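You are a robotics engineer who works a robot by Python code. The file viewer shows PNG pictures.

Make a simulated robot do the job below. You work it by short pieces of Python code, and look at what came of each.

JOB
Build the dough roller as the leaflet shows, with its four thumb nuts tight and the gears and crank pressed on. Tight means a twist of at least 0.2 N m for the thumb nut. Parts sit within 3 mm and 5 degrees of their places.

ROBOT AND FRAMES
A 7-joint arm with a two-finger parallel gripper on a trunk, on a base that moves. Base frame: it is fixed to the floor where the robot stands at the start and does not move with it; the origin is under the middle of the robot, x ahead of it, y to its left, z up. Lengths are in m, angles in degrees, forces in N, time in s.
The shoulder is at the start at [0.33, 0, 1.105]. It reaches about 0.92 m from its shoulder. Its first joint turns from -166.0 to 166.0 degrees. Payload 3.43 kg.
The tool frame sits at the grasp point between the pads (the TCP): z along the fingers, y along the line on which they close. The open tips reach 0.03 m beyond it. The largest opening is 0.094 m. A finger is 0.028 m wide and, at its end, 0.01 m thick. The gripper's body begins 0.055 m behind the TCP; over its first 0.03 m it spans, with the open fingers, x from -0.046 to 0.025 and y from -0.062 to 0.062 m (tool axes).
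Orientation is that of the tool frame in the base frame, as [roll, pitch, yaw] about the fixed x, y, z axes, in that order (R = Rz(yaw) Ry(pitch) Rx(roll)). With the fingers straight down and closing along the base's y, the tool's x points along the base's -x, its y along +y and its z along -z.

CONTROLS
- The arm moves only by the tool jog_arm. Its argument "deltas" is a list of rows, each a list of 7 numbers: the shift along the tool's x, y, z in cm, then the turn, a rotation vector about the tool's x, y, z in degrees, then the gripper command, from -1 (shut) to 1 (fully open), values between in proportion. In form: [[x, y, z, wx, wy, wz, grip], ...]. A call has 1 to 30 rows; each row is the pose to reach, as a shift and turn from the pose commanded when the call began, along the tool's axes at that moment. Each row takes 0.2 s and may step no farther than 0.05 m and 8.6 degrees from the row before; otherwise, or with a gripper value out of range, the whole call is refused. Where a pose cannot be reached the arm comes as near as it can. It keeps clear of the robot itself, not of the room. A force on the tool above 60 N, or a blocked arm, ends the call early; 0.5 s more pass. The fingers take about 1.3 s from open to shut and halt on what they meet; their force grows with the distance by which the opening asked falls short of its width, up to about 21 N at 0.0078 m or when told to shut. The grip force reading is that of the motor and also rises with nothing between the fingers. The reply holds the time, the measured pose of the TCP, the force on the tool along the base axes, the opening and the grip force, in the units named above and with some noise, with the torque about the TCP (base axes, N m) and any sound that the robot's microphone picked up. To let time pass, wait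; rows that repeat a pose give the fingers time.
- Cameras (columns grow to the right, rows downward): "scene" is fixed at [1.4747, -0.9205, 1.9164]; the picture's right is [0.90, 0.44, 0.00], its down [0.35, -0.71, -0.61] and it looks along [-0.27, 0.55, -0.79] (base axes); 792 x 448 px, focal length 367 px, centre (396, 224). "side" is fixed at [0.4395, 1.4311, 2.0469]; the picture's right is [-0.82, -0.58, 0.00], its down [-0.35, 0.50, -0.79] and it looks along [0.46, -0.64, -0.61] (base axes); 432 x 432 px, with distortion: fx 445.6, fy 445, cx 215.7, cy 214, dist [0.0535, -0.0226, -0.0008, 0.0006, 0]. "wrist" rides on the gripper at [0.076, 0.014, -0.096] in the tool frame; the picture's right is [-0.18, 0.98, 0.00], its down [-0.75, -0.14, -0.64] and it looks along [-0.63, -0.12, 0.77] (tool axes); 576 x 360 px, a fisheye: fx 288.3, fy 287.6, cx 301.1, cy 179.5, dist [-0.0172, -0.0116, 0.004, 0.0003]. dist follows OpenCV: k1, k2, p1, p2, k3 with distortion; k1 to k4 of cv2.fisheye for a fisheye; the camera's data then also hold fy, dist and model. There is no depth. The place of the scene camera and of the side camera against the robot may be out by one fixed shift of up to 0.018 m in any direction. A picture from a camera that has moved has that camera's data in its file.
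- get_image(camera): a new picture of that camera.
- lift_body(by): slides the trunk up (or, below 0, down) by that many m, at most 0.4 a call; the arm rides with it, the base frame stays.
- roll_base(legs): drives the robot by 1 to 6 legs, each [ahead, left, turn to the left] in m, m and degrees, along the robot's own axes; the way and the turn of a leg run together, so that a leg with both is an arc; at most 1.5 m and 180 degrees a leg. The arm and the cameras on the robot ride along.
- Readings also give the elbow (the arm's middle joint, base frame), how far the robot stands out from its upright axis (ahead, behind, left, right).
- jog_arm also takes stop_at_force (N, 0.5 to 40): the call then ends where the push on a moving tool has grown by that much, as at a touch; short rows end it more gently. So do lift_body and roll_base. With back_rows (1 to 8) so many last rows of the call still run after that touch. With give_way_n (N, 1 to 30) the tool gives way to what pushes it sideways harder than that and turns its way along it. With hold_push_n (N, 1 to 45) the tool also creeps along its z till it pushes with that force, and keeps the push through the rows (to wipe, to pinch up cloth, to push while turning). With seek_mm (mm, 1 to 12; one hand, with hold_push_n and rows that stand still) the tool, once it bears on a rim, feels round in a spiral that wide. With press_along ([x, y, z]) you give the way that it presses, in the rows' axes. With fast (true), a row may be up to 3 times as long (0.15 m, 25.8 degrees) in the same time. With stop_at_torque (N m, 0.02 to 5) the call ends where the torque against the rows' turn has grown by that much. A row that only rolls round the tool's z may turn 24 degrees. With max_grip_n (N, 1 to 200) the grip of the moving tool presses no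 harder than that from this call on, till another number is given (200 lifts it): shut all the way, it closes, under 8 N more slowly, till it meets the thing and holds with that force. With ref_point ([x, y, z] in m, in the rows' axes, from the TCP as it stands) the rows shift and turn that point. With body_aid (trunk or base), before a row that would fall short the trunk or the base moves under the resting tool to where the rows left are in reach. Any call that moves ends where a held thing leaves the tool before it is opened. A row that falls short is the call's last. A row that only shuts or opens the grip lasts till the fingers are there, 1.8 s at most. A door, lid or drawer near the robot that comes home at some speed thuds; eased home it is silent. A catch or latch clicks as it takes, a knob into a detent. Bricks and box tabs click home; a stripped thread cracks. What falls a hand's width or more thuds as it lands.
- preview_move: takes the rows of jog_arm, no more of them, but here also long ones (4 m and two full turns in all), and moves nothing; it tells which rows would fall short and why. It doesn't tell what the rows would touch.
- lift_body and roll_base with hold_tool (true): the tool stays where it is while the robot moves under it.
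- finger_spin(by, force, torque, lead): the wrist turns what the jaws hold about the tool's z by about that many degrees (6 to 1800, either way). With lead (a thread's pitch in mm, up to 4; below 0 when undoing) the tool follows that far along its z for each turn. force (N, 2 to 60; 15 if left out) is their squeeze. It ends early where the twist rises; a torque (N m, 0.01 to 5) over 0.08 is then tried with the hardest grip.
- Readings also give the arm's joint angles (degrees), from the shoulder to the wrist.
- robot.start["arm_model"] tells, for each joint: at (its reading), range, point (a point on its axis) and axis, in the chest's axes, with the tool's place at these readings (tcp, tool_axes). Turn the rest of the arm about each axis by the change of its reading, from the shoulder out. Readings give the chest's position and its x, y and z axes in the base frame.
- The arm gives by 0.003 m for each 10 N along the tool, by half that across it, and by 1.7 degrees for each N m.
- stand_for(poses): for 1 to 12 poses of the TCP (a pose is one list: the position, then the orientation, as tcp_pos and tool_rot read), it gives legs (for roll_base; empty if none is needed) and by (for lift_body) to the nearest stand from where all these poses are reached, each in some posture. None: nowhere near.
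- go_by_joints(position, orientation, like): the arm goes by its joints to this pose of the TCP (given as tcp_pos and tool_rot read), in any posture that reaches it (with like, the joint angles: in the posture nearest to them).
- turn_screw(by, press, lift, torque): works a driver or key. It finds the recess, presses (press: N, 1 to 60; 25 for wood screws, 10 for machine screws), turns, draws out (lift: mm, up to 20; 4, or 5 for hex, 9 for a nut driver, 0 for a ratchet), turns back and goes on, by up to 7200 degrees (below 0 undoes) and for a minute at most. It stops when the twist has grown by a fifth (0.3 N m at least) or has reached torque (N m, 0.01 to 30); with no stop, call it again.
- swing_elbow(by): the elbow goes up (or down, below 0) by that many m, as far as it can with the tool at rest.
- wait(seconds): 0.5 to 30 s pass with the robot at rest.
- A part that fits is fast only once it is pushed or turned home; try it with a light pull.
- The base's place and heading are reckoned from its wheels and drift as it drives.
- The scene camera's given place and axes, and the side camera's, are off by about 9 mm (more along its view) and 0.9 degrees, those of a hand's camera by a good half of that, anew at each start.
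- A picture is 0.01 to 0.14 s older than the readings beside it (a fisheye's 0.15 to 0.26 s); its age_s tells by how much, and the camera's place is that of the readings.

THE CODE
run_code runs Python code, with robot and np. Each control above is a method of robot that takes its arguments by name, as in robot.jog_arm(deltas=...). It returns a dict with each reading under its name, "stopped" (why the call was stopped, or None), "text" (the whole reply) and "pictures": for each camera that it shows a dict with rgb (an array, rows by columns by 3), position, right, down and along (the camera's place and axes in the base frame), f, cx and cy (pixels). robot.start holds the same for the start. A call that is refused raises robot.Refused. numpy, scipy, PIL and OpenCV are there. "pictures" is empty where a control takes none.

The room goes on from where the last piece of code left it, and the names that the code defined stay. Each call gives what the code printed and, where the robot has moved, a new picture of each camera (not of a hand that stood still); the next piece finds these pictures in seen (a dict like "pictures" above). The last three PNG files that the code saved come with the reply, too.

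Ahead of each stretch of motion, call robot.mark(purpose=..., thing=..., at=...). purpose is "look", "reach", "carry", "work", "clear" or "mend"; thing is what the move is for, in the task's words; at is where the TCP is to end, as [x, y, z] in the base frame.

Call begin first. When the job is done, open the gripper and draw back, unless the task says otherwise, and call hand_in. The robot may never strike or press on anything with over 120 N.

Request:
begin()

```text
The code runs in /workdir/runs/start0.
time: 0.0
tcp_pos: [0.5199, 0.4003, 1.1334]
tool_rot: [-180.0, 0.0, -180.0]
contact_force: [-0.6, -0.2, -1.2]
torque: [0.03, -0.03, 0.0]
gripper_width: 0.0939
grasp_force: 0.1
joint angles: [-111.7, 100.9, 64.1, 90.9, -102.5, -115.2, 15.5]
elbow: [0.2257, 0.347, 1.1855]
trunk travel left (down, up): [-0.3, 0.31]
robot x, y, heading: [0.0015, 0.0049, 0.1]
stands out: [0.565, 0.45, 0.509, 0.29]
chest position: [0.3297, -0.0005, 1.1039]
chest axes: [[1.0, 0.0, -0.0001], [0.0, 1.0, -0.0002], [0.0001, 0.0002, 1.0]]
at 0 s; pictures: scene, wrist, side
```

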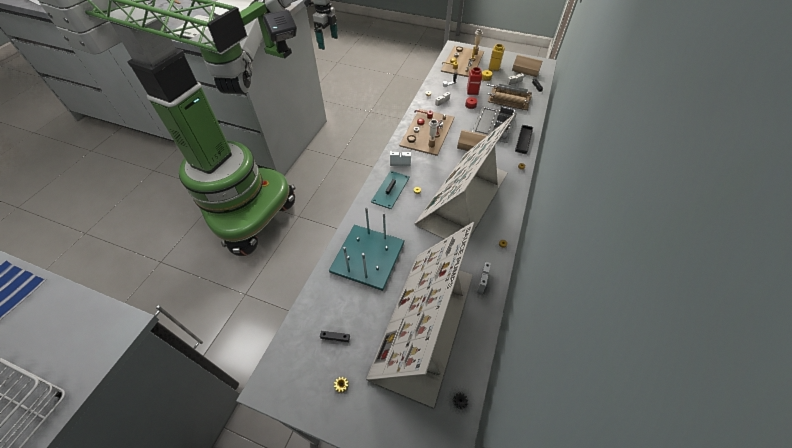

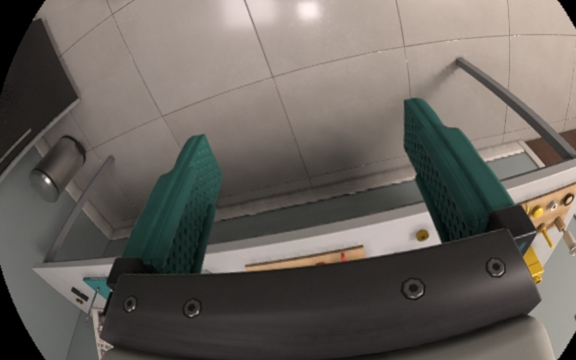

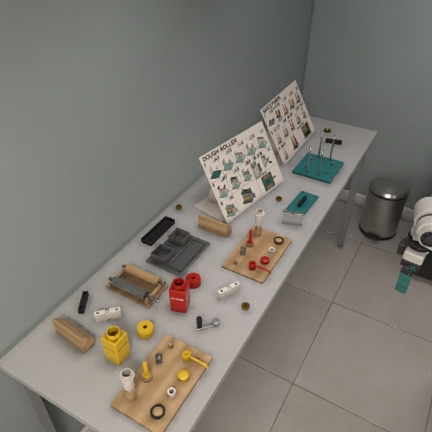

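```python
from PIL import Image
import cv2, os
print(os.getcwd())
print(robot.start.keys())
for k,v in robot.start.items():
    if k not in('pictures','text'): print(k,v)
for k,p in robot.start['pictures'].items():
    print(k,{a:b for a,b in p.items() if a!='rgb'})
def up(p,box,s,name):
    im=Image.fromarray(p['rgb']).crop(box)
    im=im.resize((int(im.width*s),int(im.height*s)),Image.LANCZOS); im.save(name)
P=robot.start['pictures']
up(P['scene'],(300,20,570,240),5,'a.png')
up(P['scene'],(300,190,570,430),5,'b.png')
up(P['side'],(30,70,380,432),4,'c.png')
```

```text
/workdir/runs/start0
dict_keys(['stopped', 'text', 'time', 'tcp_pos', 'tool_rot', 'contact_force', 'torque', 'gripper_width', 'grasp_force', 'joint angles', 'elbow', 'trunk travel left (down, up)', 'robot x, y, heading', 'stands out', 'chest position', 'chest axes', 'pictures', 'arm_model'])
stopped None
time 0.0
tcp_pos [0.5199, 0.4003, 1.1334]
tool_rot [-180.0, 0.0, -180.0]
contact_force [-0.6, -0.2, -1.2]
torque [0.03, -0.03, 0.0]
gripper_width 0.0939
grasp_force 0.1
joint angles [-111.7, 100.9, 64.1, 90.9, -102.5, -115.2, 15.5]
elbow [0.2257, 0.347, 1.1855]
trunk travel left (down, up) [-0.3, 0.31]
robot x, y, heading [0.0015, 0.0049, 0.1]
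stands out [0.565, 0.45, 0.509, 0.29]
chest position [0.3297, -0.0005, 1.1039]
chest axes [[1.0, 0.0, -0.0001], [0.0, 1.0, -0.0002], [0.0001, 0.0002, 1.0]]
arm_model {'at': [-111.68, 100.9, 64.15, 90.9, -102.47, -115.17, 15.48], 'range': [[-164.0, 164.0], [-66.0, 124.0], [-147.0, 147.0], [2.0, 147.0], [-164.0, 164.0], [-115.0, 115.0], [-172.0, 172.0]], 'point': [[-0.0001, -0.0002, 0.1002], [-0.0001, -0.0002, 0.0002], [-0.0405, 0.1014, 0.0213], [-0.1022, 0.3479, 0.0865], [-0.0235, 0.4077, 0.1386], [0.1889, 0.3995, 0.2338], [0.1889, 0.3995, 0.1638]], 'axis': [[0.0001, 0.0002, -1.0], [0.9293, 0.3694, 0.0001], [-0.3628, 0.9125, 0.1892], [0.3424, 0.3194, -0.8836], [0.8723, 0.2415, 0.4253], [0.267, -0.9637, -0.0005], [-0.0001, 0.0004, -1.0]], 'slides': [False, False, False, False, False, False, False], 'tcp': [0.1889, 0.3996, 0.0288], 'tool_axes': [[-1.0, -0.0001, 0.0001], [-0.0001, 1.0, 0.0004], [-0.0001, 0.0004, -1.0]]}
scene {'position': array([ 1.4747, -0.9205,  1.9164]), 'right': array([0.8994, 0.4371, 0.    ]), 'down': array([ 0.3466, -0.7131, -0.6094]), 'along': array([-0.2664,  0.5481, -0.7929]), 'f': 367.2, 'cx': 396.0, 'cy': 224.0, 'age_s': 0.106}
wrist {'position': array([0.4432, 0.415 , 1.2293]), 'right': array([1.840e-01, 9.829e-01, 6.000e-04]), 'down': array([ 0.7533, -0.1415,  0.6423]), 'along': array([ 0.6313, -0.1177, -0.7665]), 'f': 288.3, 'cx': 301.1, 'cy': 179.5, 'fy': 287.6, 'dist': array([-0.0172, -0.0116,  0.004 ,  0.0003]), 'model': 'fisheye', 'age_s': 0.178}
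side {'position': array([0.4395, 1.4311, 2.0469]), 'right': array([-0.8151, -0.5793,  0.    ]), 'down': array([-0.3546,  0.499 , -0.7907]), 'along': array([ 0.4581, -0.6445, -0.6121]), 'f': 445.6, 'cx': 215.7, 'cy': 214.0, 'fy': 445.0, 'dist': array([ 0.0535, -0.0226, -0.0008,  0.0006,  0.    ]), 'model': 'radial', 'age_s': 0.101}
at 0 s; pictures: a.png, b.png, c.png
```

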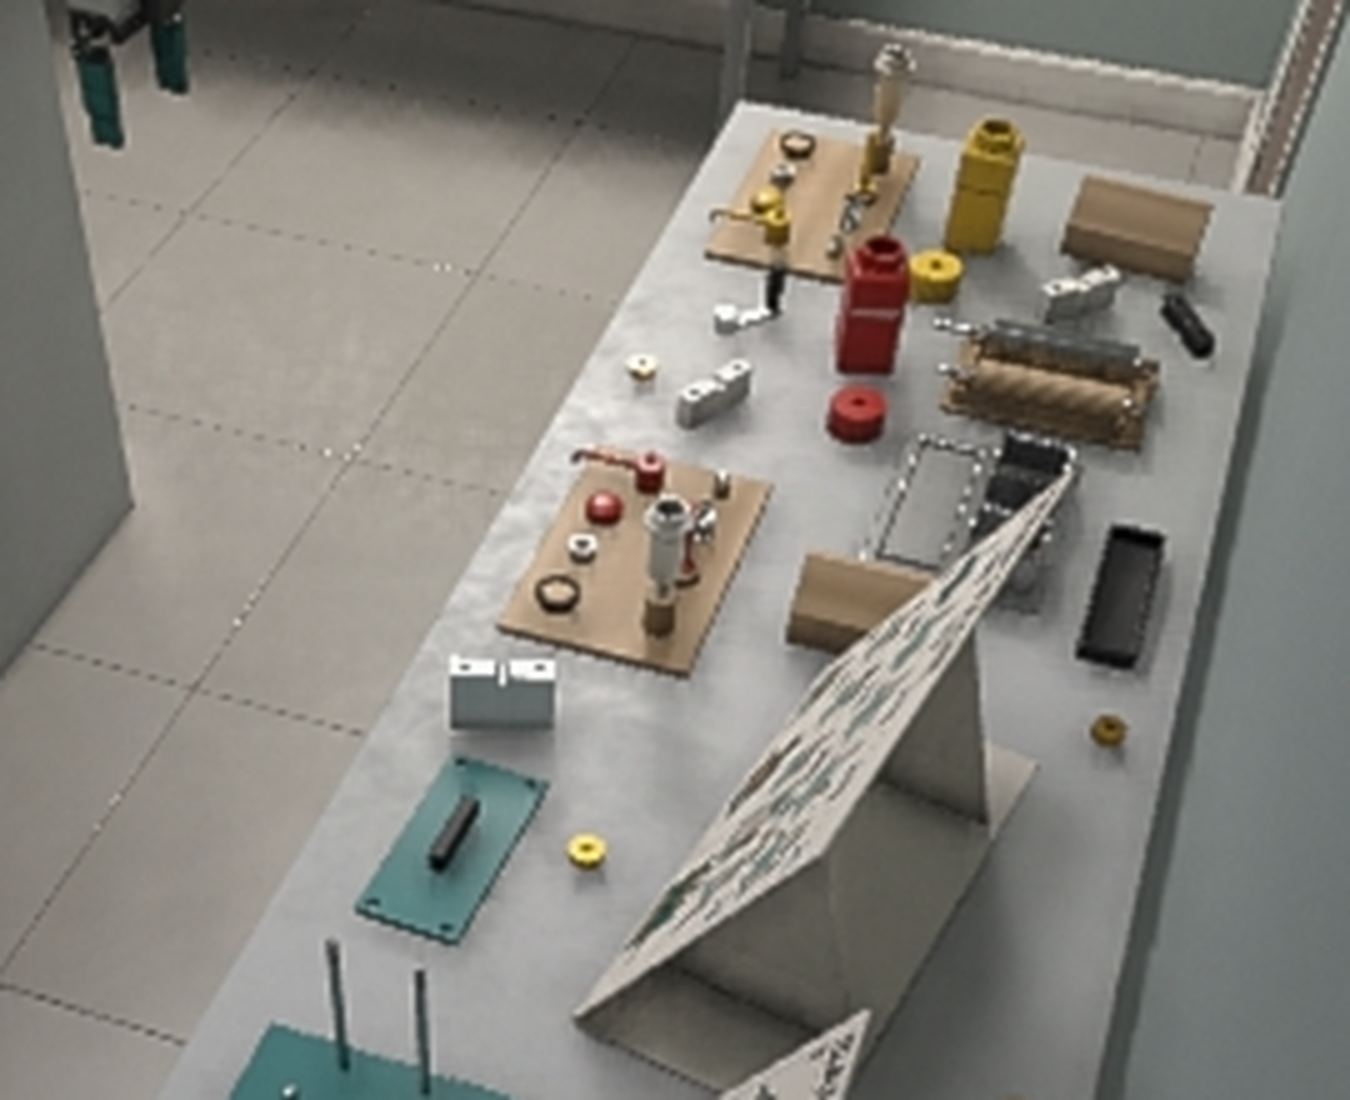

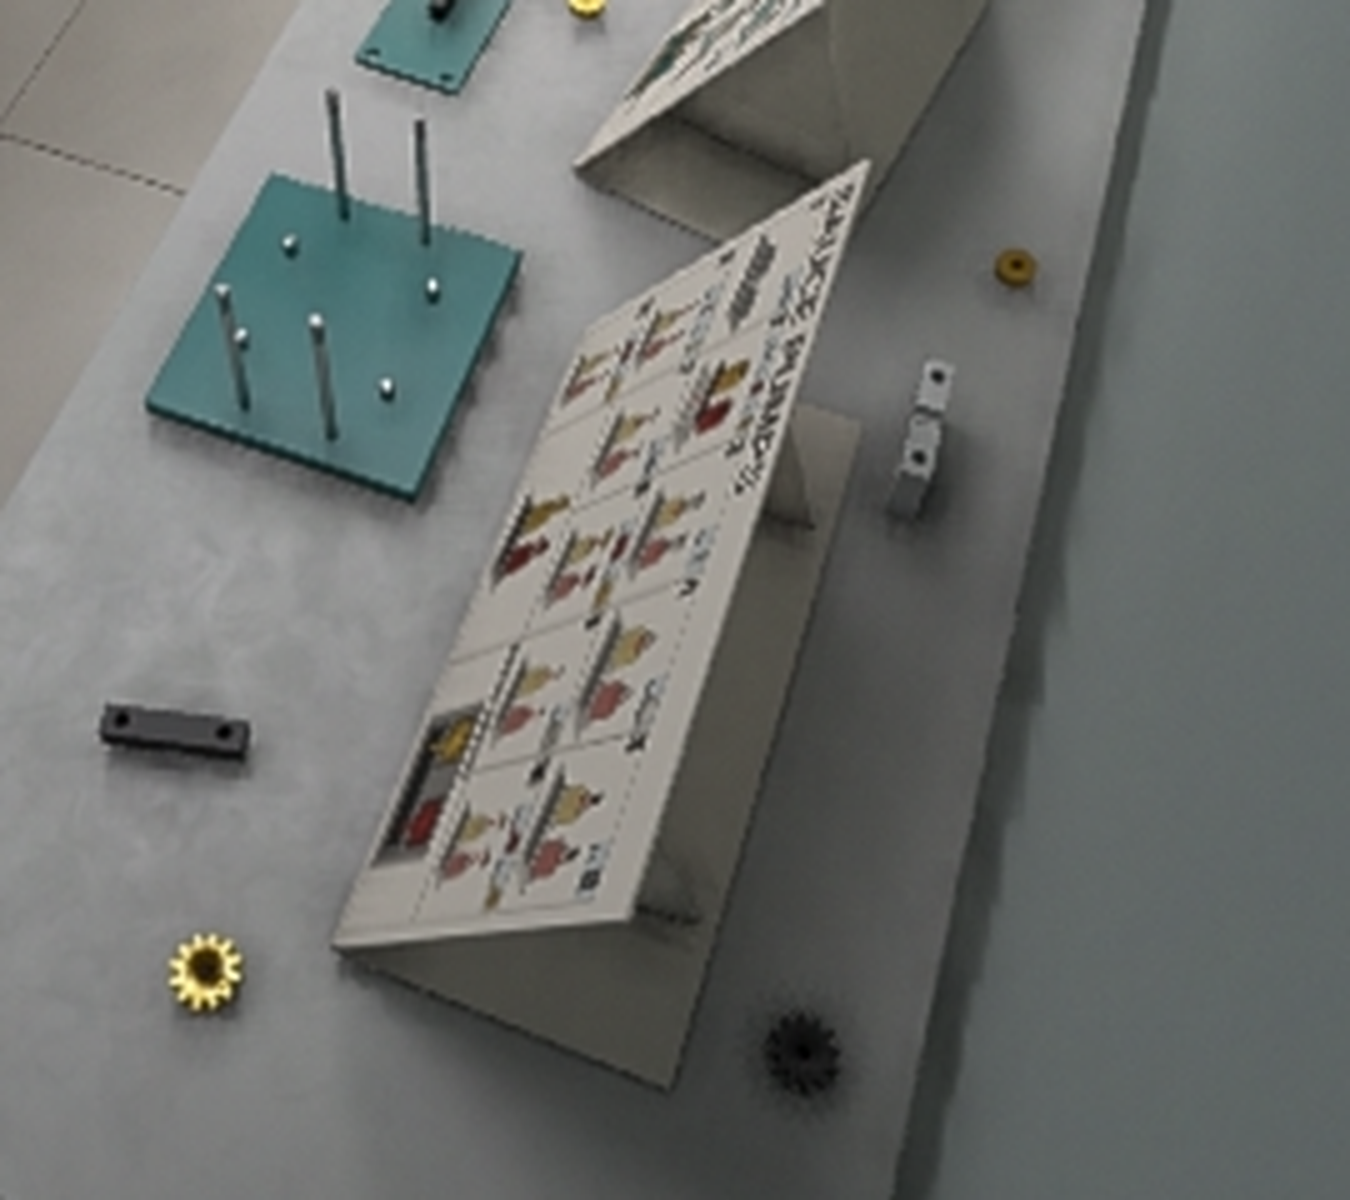

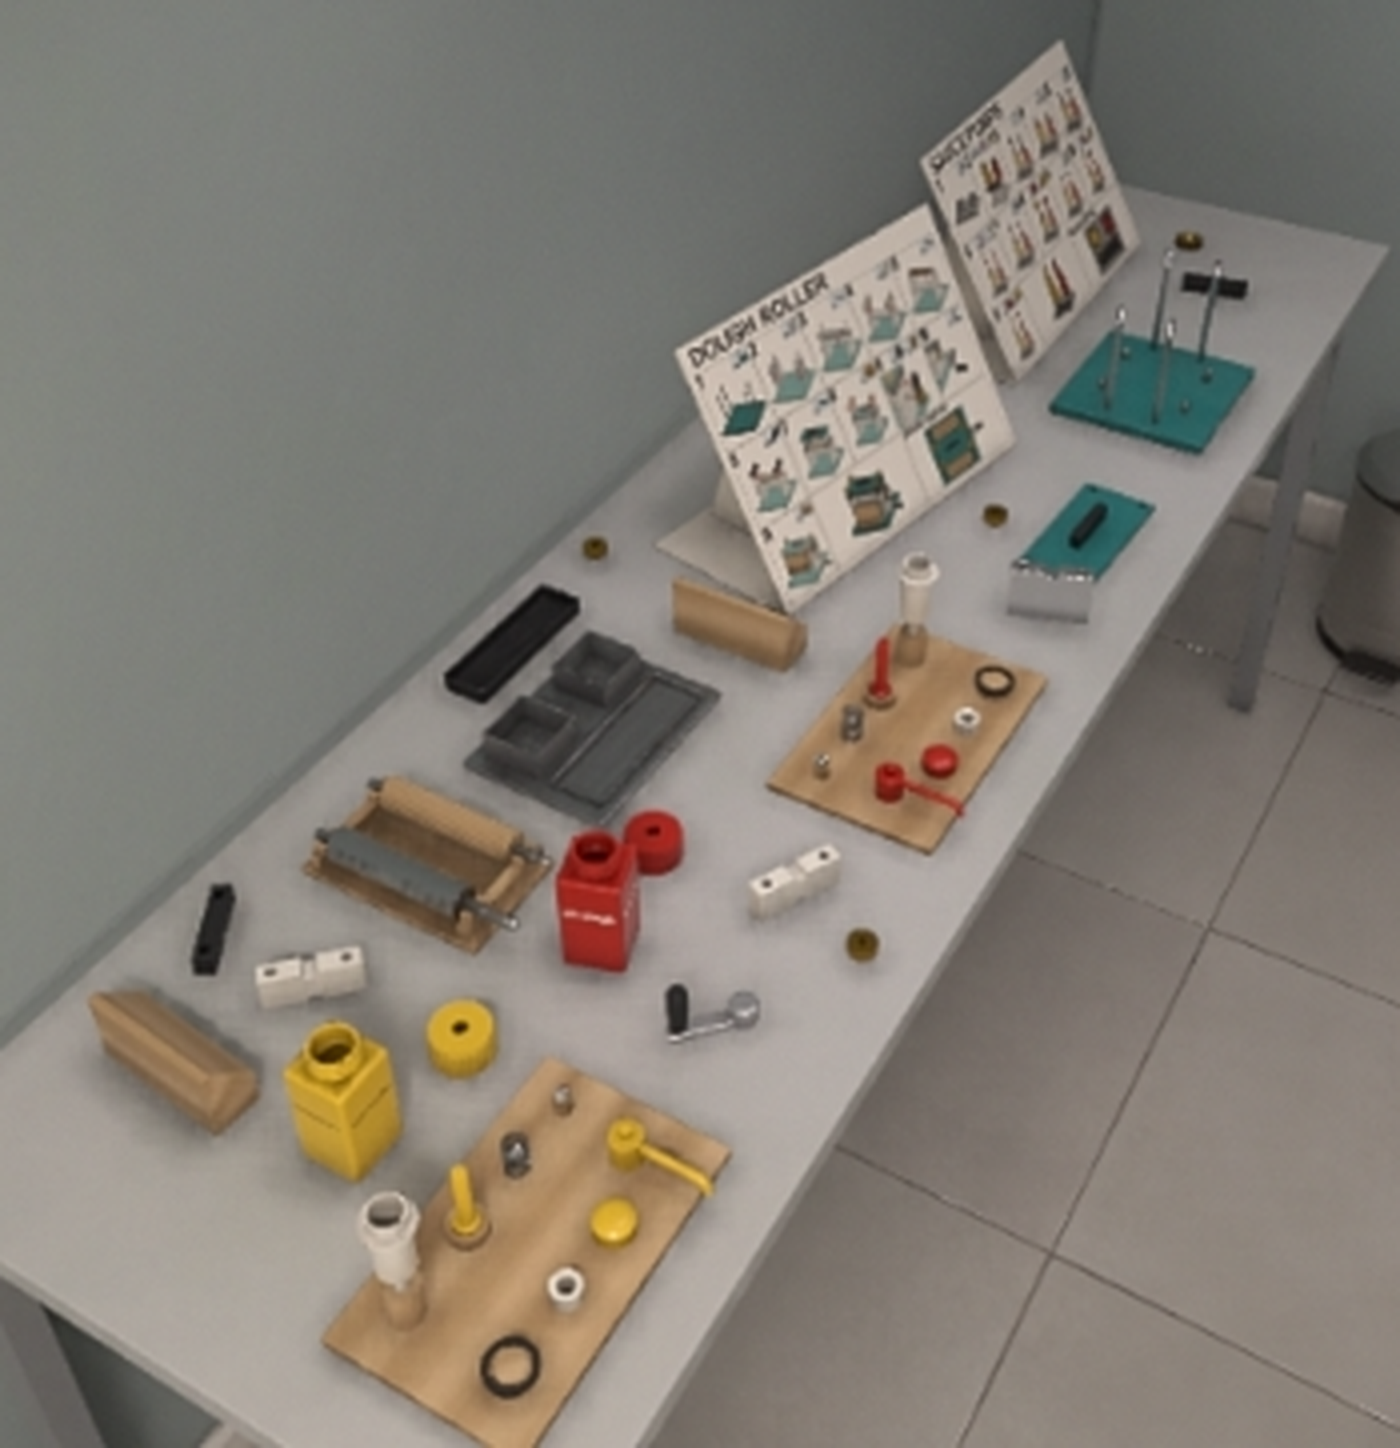

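```python
from scipy.spatial.transform import Rotation as Rot
from scipy.optimize import least_squares
np.set_printoptions(precision=4,suppress=True,linewidth=160)
def K(p): return np.array([[p['f'],0,p['cx']],[0,p.get('fy',p['f']),p['cy']],[0,0,1.]])
def Rc(p): return np.array([p['right'],p['down'],p['along']]).T
def ray(p,uv):
    uv=np.array(uv,float).reshape(-1,1,2)
    m=p.get('model')
    if m=='fisheye':
        xy=(uv.reshape(-1,2)-[p['cx'],p['cy']])/[p['f'],p['fy']]
        td=np.linalg.norm(xy,axis=1); th=td.copy(); k=p['dist']
        for i in range(20):
            th=td/(1+k[0]*th**2+k[1]*th**4+k[2]*th**6+k[3]*th**8)
        d=np.c_[xy/np.maximum(td,1e-9)[:,None]*np.sin(th)[:,None],np.cos(th)]
    else:
        n=cv2.undistortPoints(uv,K(p),np.array(p.get('dist',np.zeros(5)),float)).reshape(-1,2)
        d=np.c_[n,np.ones(len(n))]
    d=d@Rc(p).T
    d/=np.linalg.norm(d,axis=1)[:,None]
    return d[0] if len(d)==1 else d
def proj(p,X):
    X=np.array(X,float); one=X.ndim==1
    c=(X.reshape(-1,3)-p['position'])@Rc(p)
    if p.get('model')=='fisheye':
        r=np.hypot(c[:,0],c[:,1]); th=np.arctan2(r,c[:,2]); k=p['dist']
        td=th*(1+k[0]*th**2+k[1]*th**4+k[2]*th**6+k[3]*th**8)
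        uv=c[:,:2]/np.maximum(r,1e-12)[:,None]*td[:,None]*[p['f'],p['fy']]+[p['cx'],p['cy']]
    else:
        x=c[:,0]/c[:,2]; y=c[:,1]/c[:,2]; k=p.get('dist',np.zeros(5)); r2=x*x+y*y
        g=1+k[0]*r2+k[1]*r2**2+k[4]*r2**3
        xd=x*g+2*k[2]*x*y+k[3]*(r2+2*x*x); yd=y*g+k[2]*(r2+2*y*y)+2*k[3]*x*y
        uv=np.c_[xd*p['f']+p['cx'],yd*p.get('fy',p['f'])+p['cy']]
    return uv[0] if one else uv
def onz(p,uv,z):
    d=ray(p,uv); 
    t=(z-p['position'][2])/d[...,2]
    return p['position']+d*t[...,None]
def tri(obs):
    A=np.zeros((3,3));b=np.zeros(3)
    for p,uv in obs:
        d=ray(p,uv);M=np.eye(3)-np.outer(d,d);A+=M;b+=M@p['position']
    X=np.linalg.solve(A,b)
    return X,[np.round(proj(p,X)-uv,1) for p,uv in obs]
sc,sd=P['scene'],P['side']
A=lambda x,y:(300+x/5-.5,20+y/5-.5)
B=lambda x,y:(300+x/5-.5,190+y/5-.5)
C=lambda x,y:(30+x/4-.5,70+y/4-.5)
pairs={'nut1':(A(641,365),C(862,943)),'nut2':(A(587,849),C(995,514)),'nut3':(A(1108,728),C(595,546)),
'base_nl':(B(272,175),C(1203,443)),'base_fl':(B(523,253),C(1051,404)),'base_nr':(B(146,402),C(1254,370)),
'gearY':(B(205,970),C(1188,240)),'bar':(B(175,725),C(1215,283)),
'board1':(A(499,627),C(1047,680)),'board2':(A(772,485),C(768,786)),'tablecorner':((237.5,400),C(1388,247)),
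'leaf_bl':(A(1038,765),C(657,545)),'leafbr':(A(577,1017),C(1015,442)),'leaf_tr':(A(823,855),C(925,205)),'leaf_tl':(A(1072,465),C(675,350)),
'rod1':(B(333,92),C(1171,325)),'rod2':(B(420,122),C(1121,312)),'rod3':(B(223,290),C(1218,265)),'rod4':(B(317,320),C(1170,255)),
'redtop':(A(884,248),C(597,848)),'yeltop':(A(997,130),C(333,1045)),
}
for k,(a,b) in pairs.items(): print(k,*tri([(sc,a),(sd,b)]))
```

```text
nut1 [0.9263 0.5696 0.9005] [array([ 1.1, -0.1]), array([1.6, 0.3])]
nut2 [ 1.136  -0.0326  0.8993] [array([1.3, 0. ]), array([1.1, 0.1])]
nut3 [1.4562 0.2707 0.8995] [array([ 1.3, -0.3]), array([1.1, 0.5])]
base_nl [ 1.0077 -0.2866  0.9056] [array([0.9, 0.1]), array([ 0.7, -0.1])]
base_fl [ 1.1917 -0.267   0.9014] [array([1.1, 0. ]), array([0.8, 0.1])]
base_nr [ 1.0256 -0.4777  0.903 ] [array([1. , 0.1]), array([ 0.7, -0.1])]
gearY [ 1.2368 -0.7537  0.9017] [array([1.5, 0.1]), array([ 0.7, -0.1])]
bar [ 1.1538 -0.6503  0.9066] [array([1. , 0.1]), array([ 0.5, -0.1])]
board1 [0.9628 0.1743 0.8914] [array([1. , 0.1]), array([1.1, 0.1])]
board2 [1.1011 0.4575 0.8927] [array([ 0.8, -0.1]), array([0.9, 0.3])]
tablecorner [ 1.0136 -0.9039  0.8925] [array([-0., -0.]), array([-0., -0.])]
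leaf_bl [1.4153 0.2175 0.8872] [array([ 0.9, -0.2]), array([0.7, 0.3])]
leafbr [ 1.1921 -0.179   0.8942] [array([1., 0.]), array([0.7, 0.1])]
leaf_tr [ 1.3412 -0.1938  1.147 ] [array([ 1.4, -0.1]), array([0.8, 0.2])]
leaf_tl [1.374  0.227  1.1489] [array([ 1.5, -0.4]), array([1.1, 0.6])]
rod1 [ 1.071  -0.2946  1.0363] [array([1.3, 0.1]), array([ 0.9, -0.1])]
rod2 [ 1.1306 -0.2912  1.0351] [array([1.4, 0.1]), array([ 1., -0.])]
rod3 [ 1.086  -0.4542  1.0382] [array([1.2, 0.1]), array([ 0.7, -0.1])]
rod4 [ 1.144  -0.4476  1.0367] [array([1.2, 0.1]), array([ 0.7, -0.1])]
redtop [1.109  0.6889 1.0046] [array([ 0.5, -0.1]), array([0.7, 0.2])]
yeltop [1.1407 0.9462 1.006 ] [array([ 0.3, -0.1]), array([0.5, 0.2])]
at 0 s; pictures: none, as the robot has not moved
```

```python
def ortho(p,z,x0,x1,y0,y1,s,grid=0.1):
    # image: up = +x, left = +y
    xs=np.arange(x1,x0,-s); ys=np.arange(y1,y0,-s)
    X,Y=np.meshgrid(xs,ys,indexing='ij')
    uv=proj(p,np.c_[X.ravel(),Y.ravel(),np.full(X.size,z)]).reshape(X.shape+(2,)).astype(np.float32)
    im=cv2.remap(p['rgb'],uv[...,0],uv[...,1],cv2.INTER_CUBIC)
    if grid:
        for x in np.arange(np.ceil(x0/grid)*grid,x1,grid):
            r=int(round((x1-x)/s)); cv2.line(im,(0,r),(12,r),(255,0,0),1); cv2.putText(im,'%.2f'%x,(14,r+4),0,.4,(255,0,0),1)
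            for y in np.arange(np.ceil(y0/grid)*grid,y1,grid):
                c=int(round((y1-y)/s)); cv2.drawMarker(im,(c,r),(255,0,0),0,5,1)
        for y in np.arange(np.ceil(y0/grid)*grid,y1,grid):
            c=int(round((y1-y)/s)); cv2.line(im,(c,0),(c,12),(255,0,0),1); cv2.putText(im,'%.2f'%y,(c-14,24),0,.4,(255,0,0),1)
    return im
def avg(cam,n=8):
    ps=[robot.get_image(camera=cam)['pictures'][cam] for i in range(n)]
    p=dict(ps[-1]); p['rgb']=np.mean([q['rgb'].astype(float) for q in ps],0).round().astype(np.uint8)
    for k in('position','right','down','along'): p[k]=np.mean([q[k] for q in ps],0)
    return p
sc0=avg('scene'); sd0=avg('side')
a=ortho(sc0,0.892,0.75,1.65,-1.0,1.25,0.0013); b=ortho(sd0,0.892,0.75,1.65,-1.0,1.25,0.0013)
Image.fromarray(np.vstack([a,b])).save('a.png')
src=np.float32([C(675,350),C(925,205),C(1015,442),C(790,612)])
H=cv2.getPerspectiveTransform(src,np.float32([[0,0],[1260,0],[1260,890],[0,890]]))
Image.fromarray(cv2.warpPerspective(sd0['rgb'],H,(1260,890),flags=cv2.INTER_CUBIC)).save('b.png')
up(sc0,(0,0,400,448),3,'c.png')
```

```text
at 0 s; pictures: a.png, b.png, c.png
```

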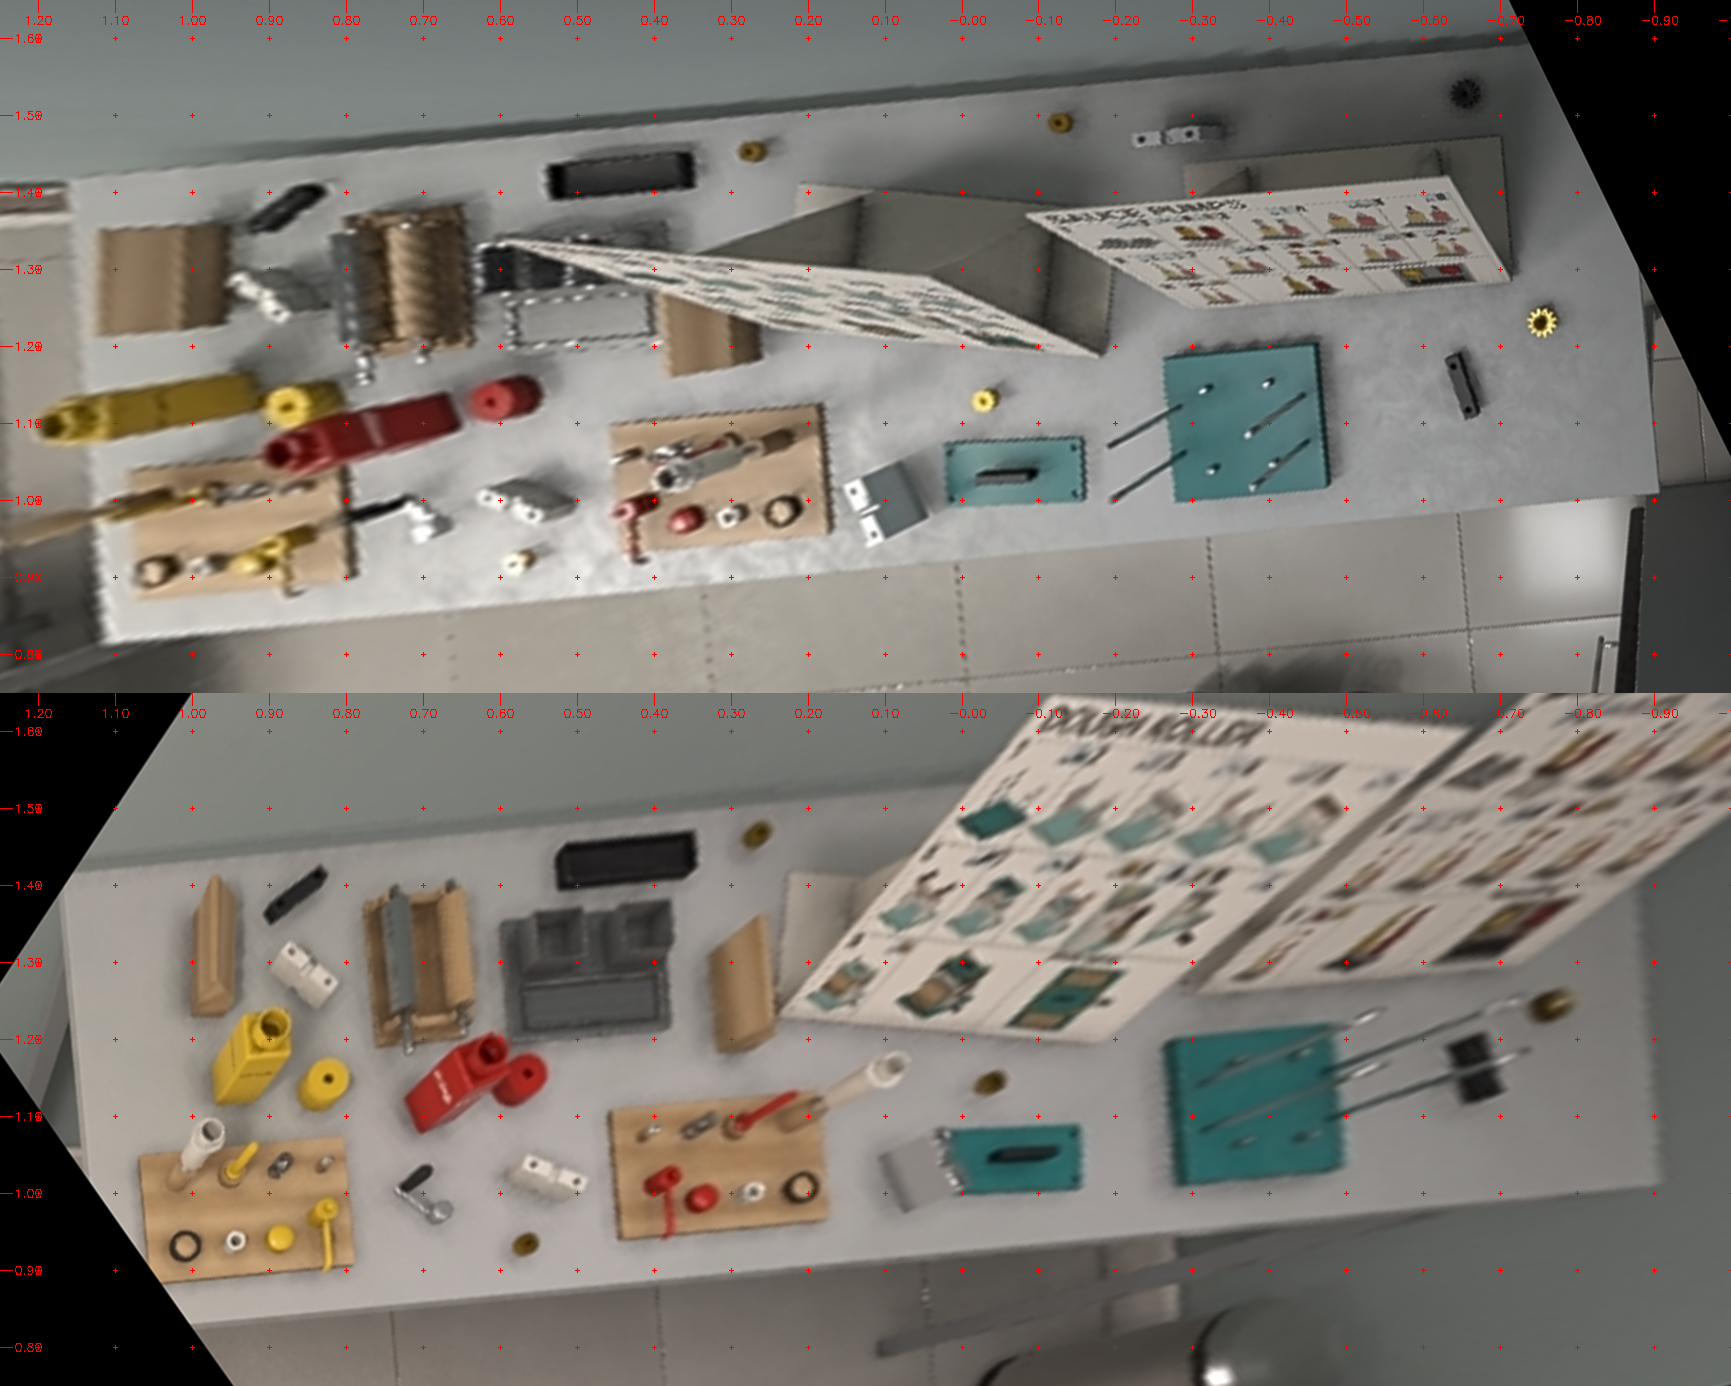

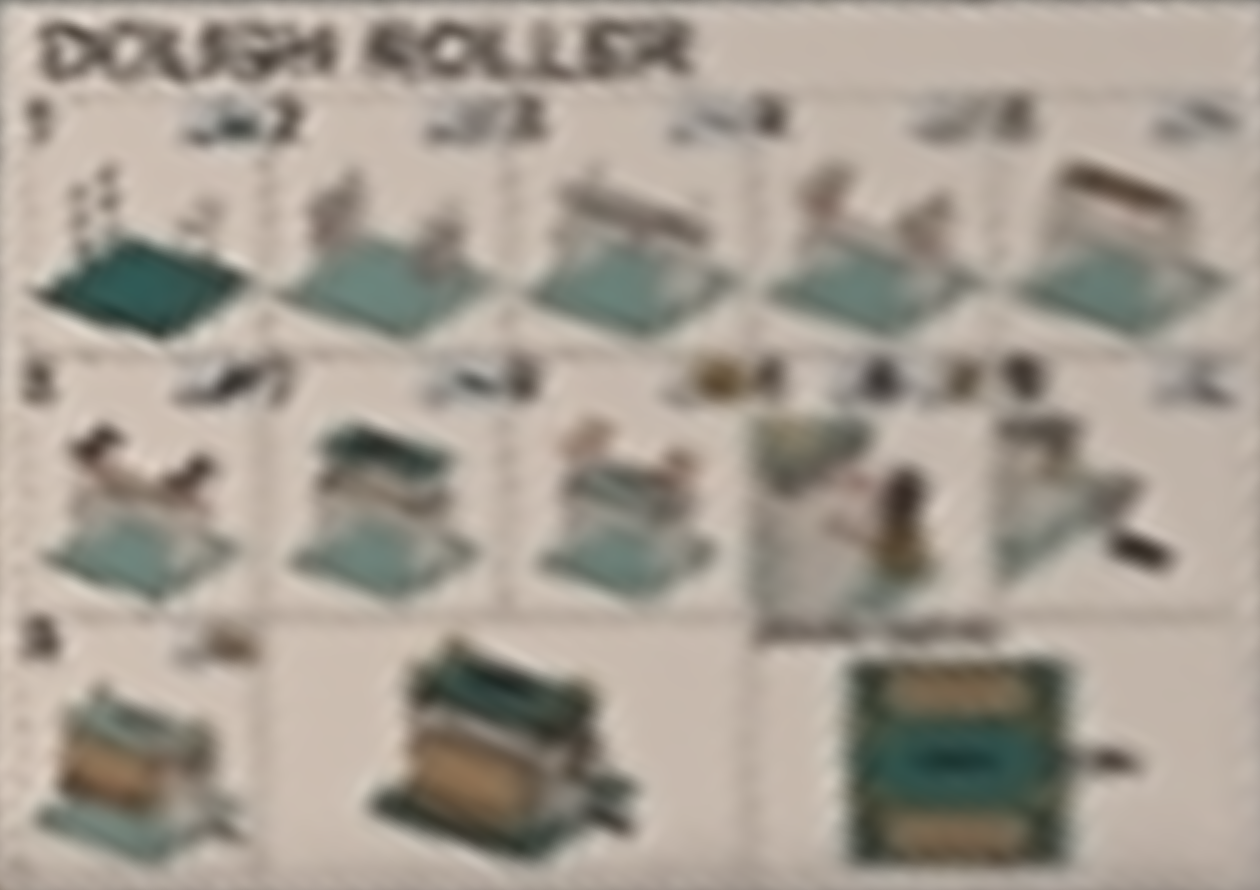

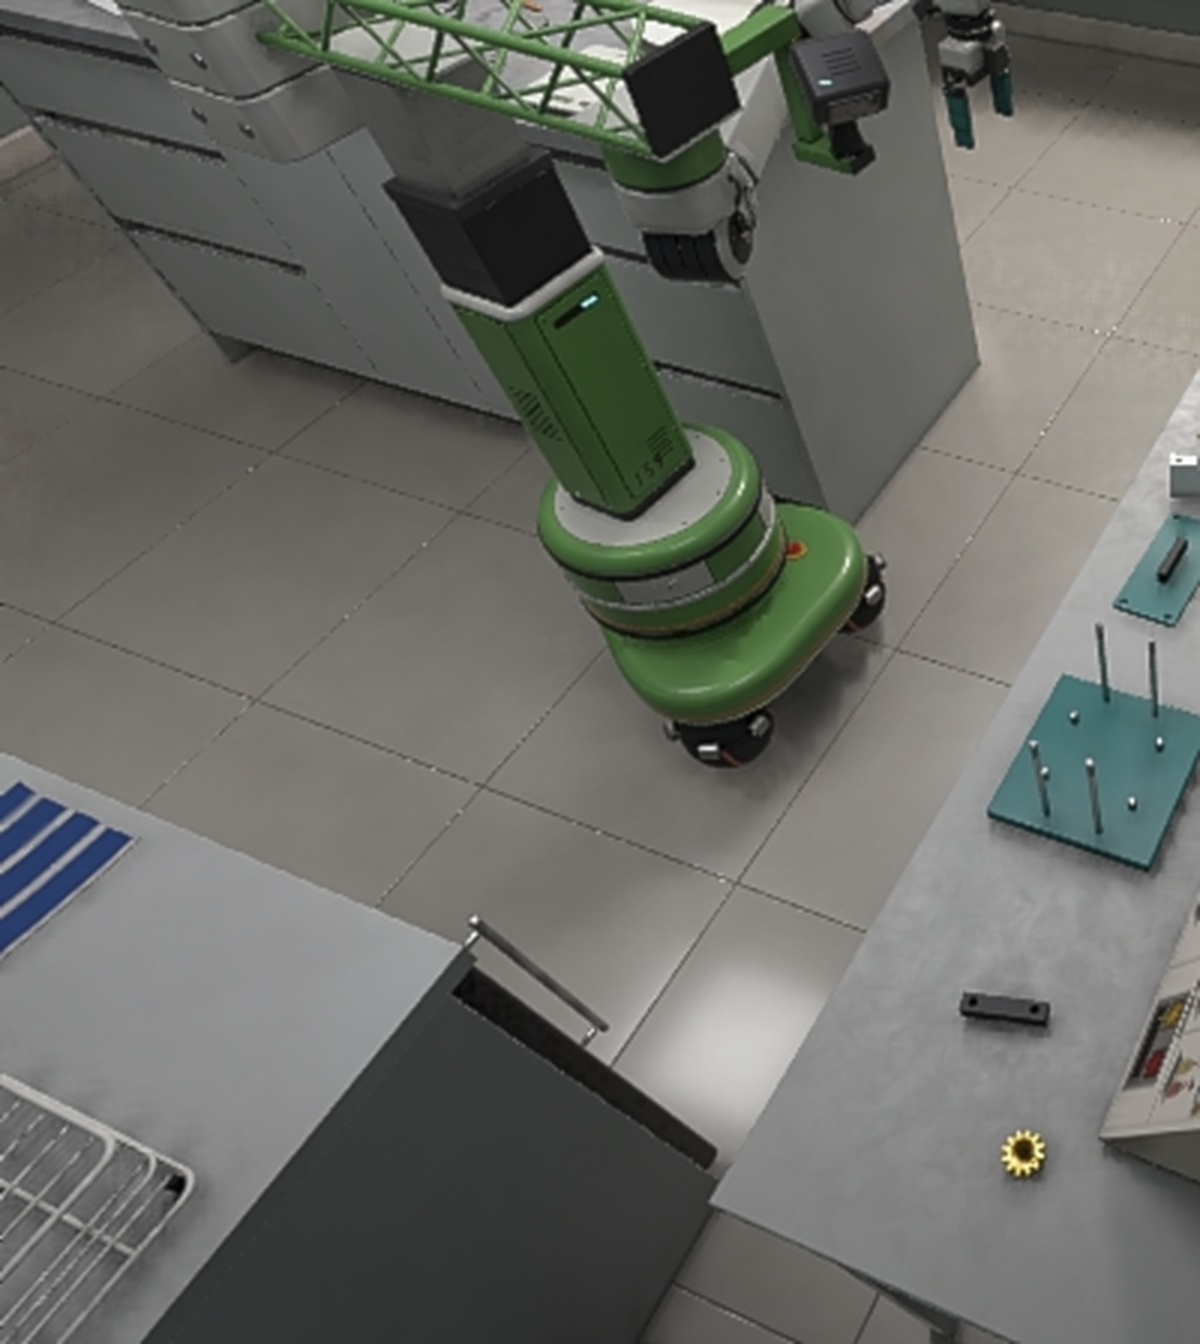

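```python
AM=robot.start['arm_model']
AP=np.array(AM['point']);AX=np.array(AM['axis']);AX/=np.linalg.norm(AX,axis=1)[:,None];Q0=np.array(AM['at']);QR=np.array(AM['range'])
def rv(v): return Rot.from_rotvec(v).as_matrix()
def fk(q):
    R=np.eye(3);t=np.zeros(3);pts=[];axs=[]
    for i in range(7):
        pts.append(R@AP[i]+t);axs.append(R@AX[i])
        Ri=rv(AX[i]*np.radians(q[i]-Q0[i]));ti=AP[i]-Ri@AP[i]
        t=R@ti+t;R=R@Ri
    return R@np.array(AM['tcp'])+t,R@np.array(AM['tool_axes']).T,np.array(pts),np.array(axs)
print(fk(np.zeros(7)))
for nm,uv,z in[('island floor1',(830/3,545/3),0),('island floor2',(978/3,362/3),0),('island floor3',(232/3,362/3),0),('island top',(920/3,3/3),0.9),
  ('counter top corner',(475/3,953/3),0.9),('counter top2',(0,752/3),0.9),('counter floor',(716/3,1160/3),0.05),('handle top',(474/3,920/3),0.7),('handle bottom',(603/3,1027/3),0.4),
  ('wheelR',(727/3,750/3),0.03),('wheelL',(868/3,605/3),0.05)]:
    print(nm,onz(sc0,uv,z))
print('bin',onz(sd0,(378,232),0),'leg',onz(sd0,(340.5,247),0))
print(robot.start['text'])
print(robot.stand_for(poses=[[1.48,-0.3,0.94,180,0,180]]))
print(robot.stand_for(poses=[[1.11,-0.37,0.94,180,0,180]]))
up(sd0,(330,150,432,350),6,'a.png')
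up(sc0,(0,0,360,130),4,'b.png')
```

```text
(array([ 0.    , -0.0644, -0.9048]), array([[-1.    , -0.    ,  0.    ],
       [-0.    ,  1.    ,  0.0002],
       [-0.    ,  0.0002, -1.    ]]), array([[-0.0001, -0.0002,  0.1002],
       [-0.0001, -0.0002,  0.0002],
       [-0.0001, -0.0001, -0.1112],
       [ 0.0374, -0.    , -0.3708],
       [-0.0001,  0.    , -0.476 ],
       [-0.    , -0.0645, -0.6998],
       [-0.    , -0.0645, -0.7698]]), array([[ 0.0001,  0.0002, -1.    ],
       [-0.    , -1.    , -0.0003],
       [ 0.0001,  0.0003, -1.    ],
       [ 0.    , -1.    , -0.0004],
       [-0.    ,  0.0004, -1.    ],
       [ 0.    , -1.    , -0.0003],
       [ 0.    ,  0.0002, -1.    ]]))
island floor1 [-0.1129  0.3743  0.    ]
island floor2 [-0.1764  1.1317  0.    ]
island floor3 [-2.0548  0.2189 -0.    ]
island top [-0.1977  1.1825  0.9   ]
counter top corner [ 0.66   -0.8312  0.9   ]
counter top2 [ 0.0042 -0.8902  0.9   ]
counter floor [ 0.5998 -0.8416  0.05  ]
handle top [ 0.466  -0.7842  0.7   ]
handle bottom [ 0.5055 -0.7884  0.4   ]
wheelR [ 0.0797 -0.2105  0.03  ]
wheelL [0.1197 0.2265 0.05  ]
bin [ 0.9134 -1.2195  0.    ] leg [ 1.0643 -0.9168  0.    ]
time: 0.0
tcp_pos: [0.5199, 0.4003, 1.1334]
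tool_rot: [-180.0, 0.0, -180.0]
contact_force: [-0.6, -0.2, -1.2]
torque: [0.03, -0.03, 0.0]
gripper_width: 0.0939
grasp_force: 0.1
joint angles: [-111.7, 100.9, 64.1, 90.9, -102.5, -115.2, 15.5]
elbow: [0.2257, 0.347, 1.1855]
trunk travel left (down, up): [-0.3, 0.31]
robot x, y, heading: [0.0015, 0.0049, 0.1]
stands out: [0.565, 0.45, 0.509, 0.29]
chest position: [0.3297, -0.0005, 1.1039]
chest axes: [[1.0, 0.0, -0.0001], [0.0, 1.0, -0.0002], [0.0001, 0.0002, 1.0]]
{'stopped': None, 'text': 'legs: [[0.6, -0.15, 0.0]]\nby: 0.0', 'legs': [[0.6, -0.15, 0.0]], 'by': 0.0, 'pictures': {}}
{'stopped': None, 'text': 'legs: [[0.3, -0.075, 0.0]]\nby: 0.0', 'legs': [[0.3, -0.075, 0.0]], 'by': 0.0, 'pictures': {}}
at 0 s; pictures: scene, wrist, side, a.png, b.png
```

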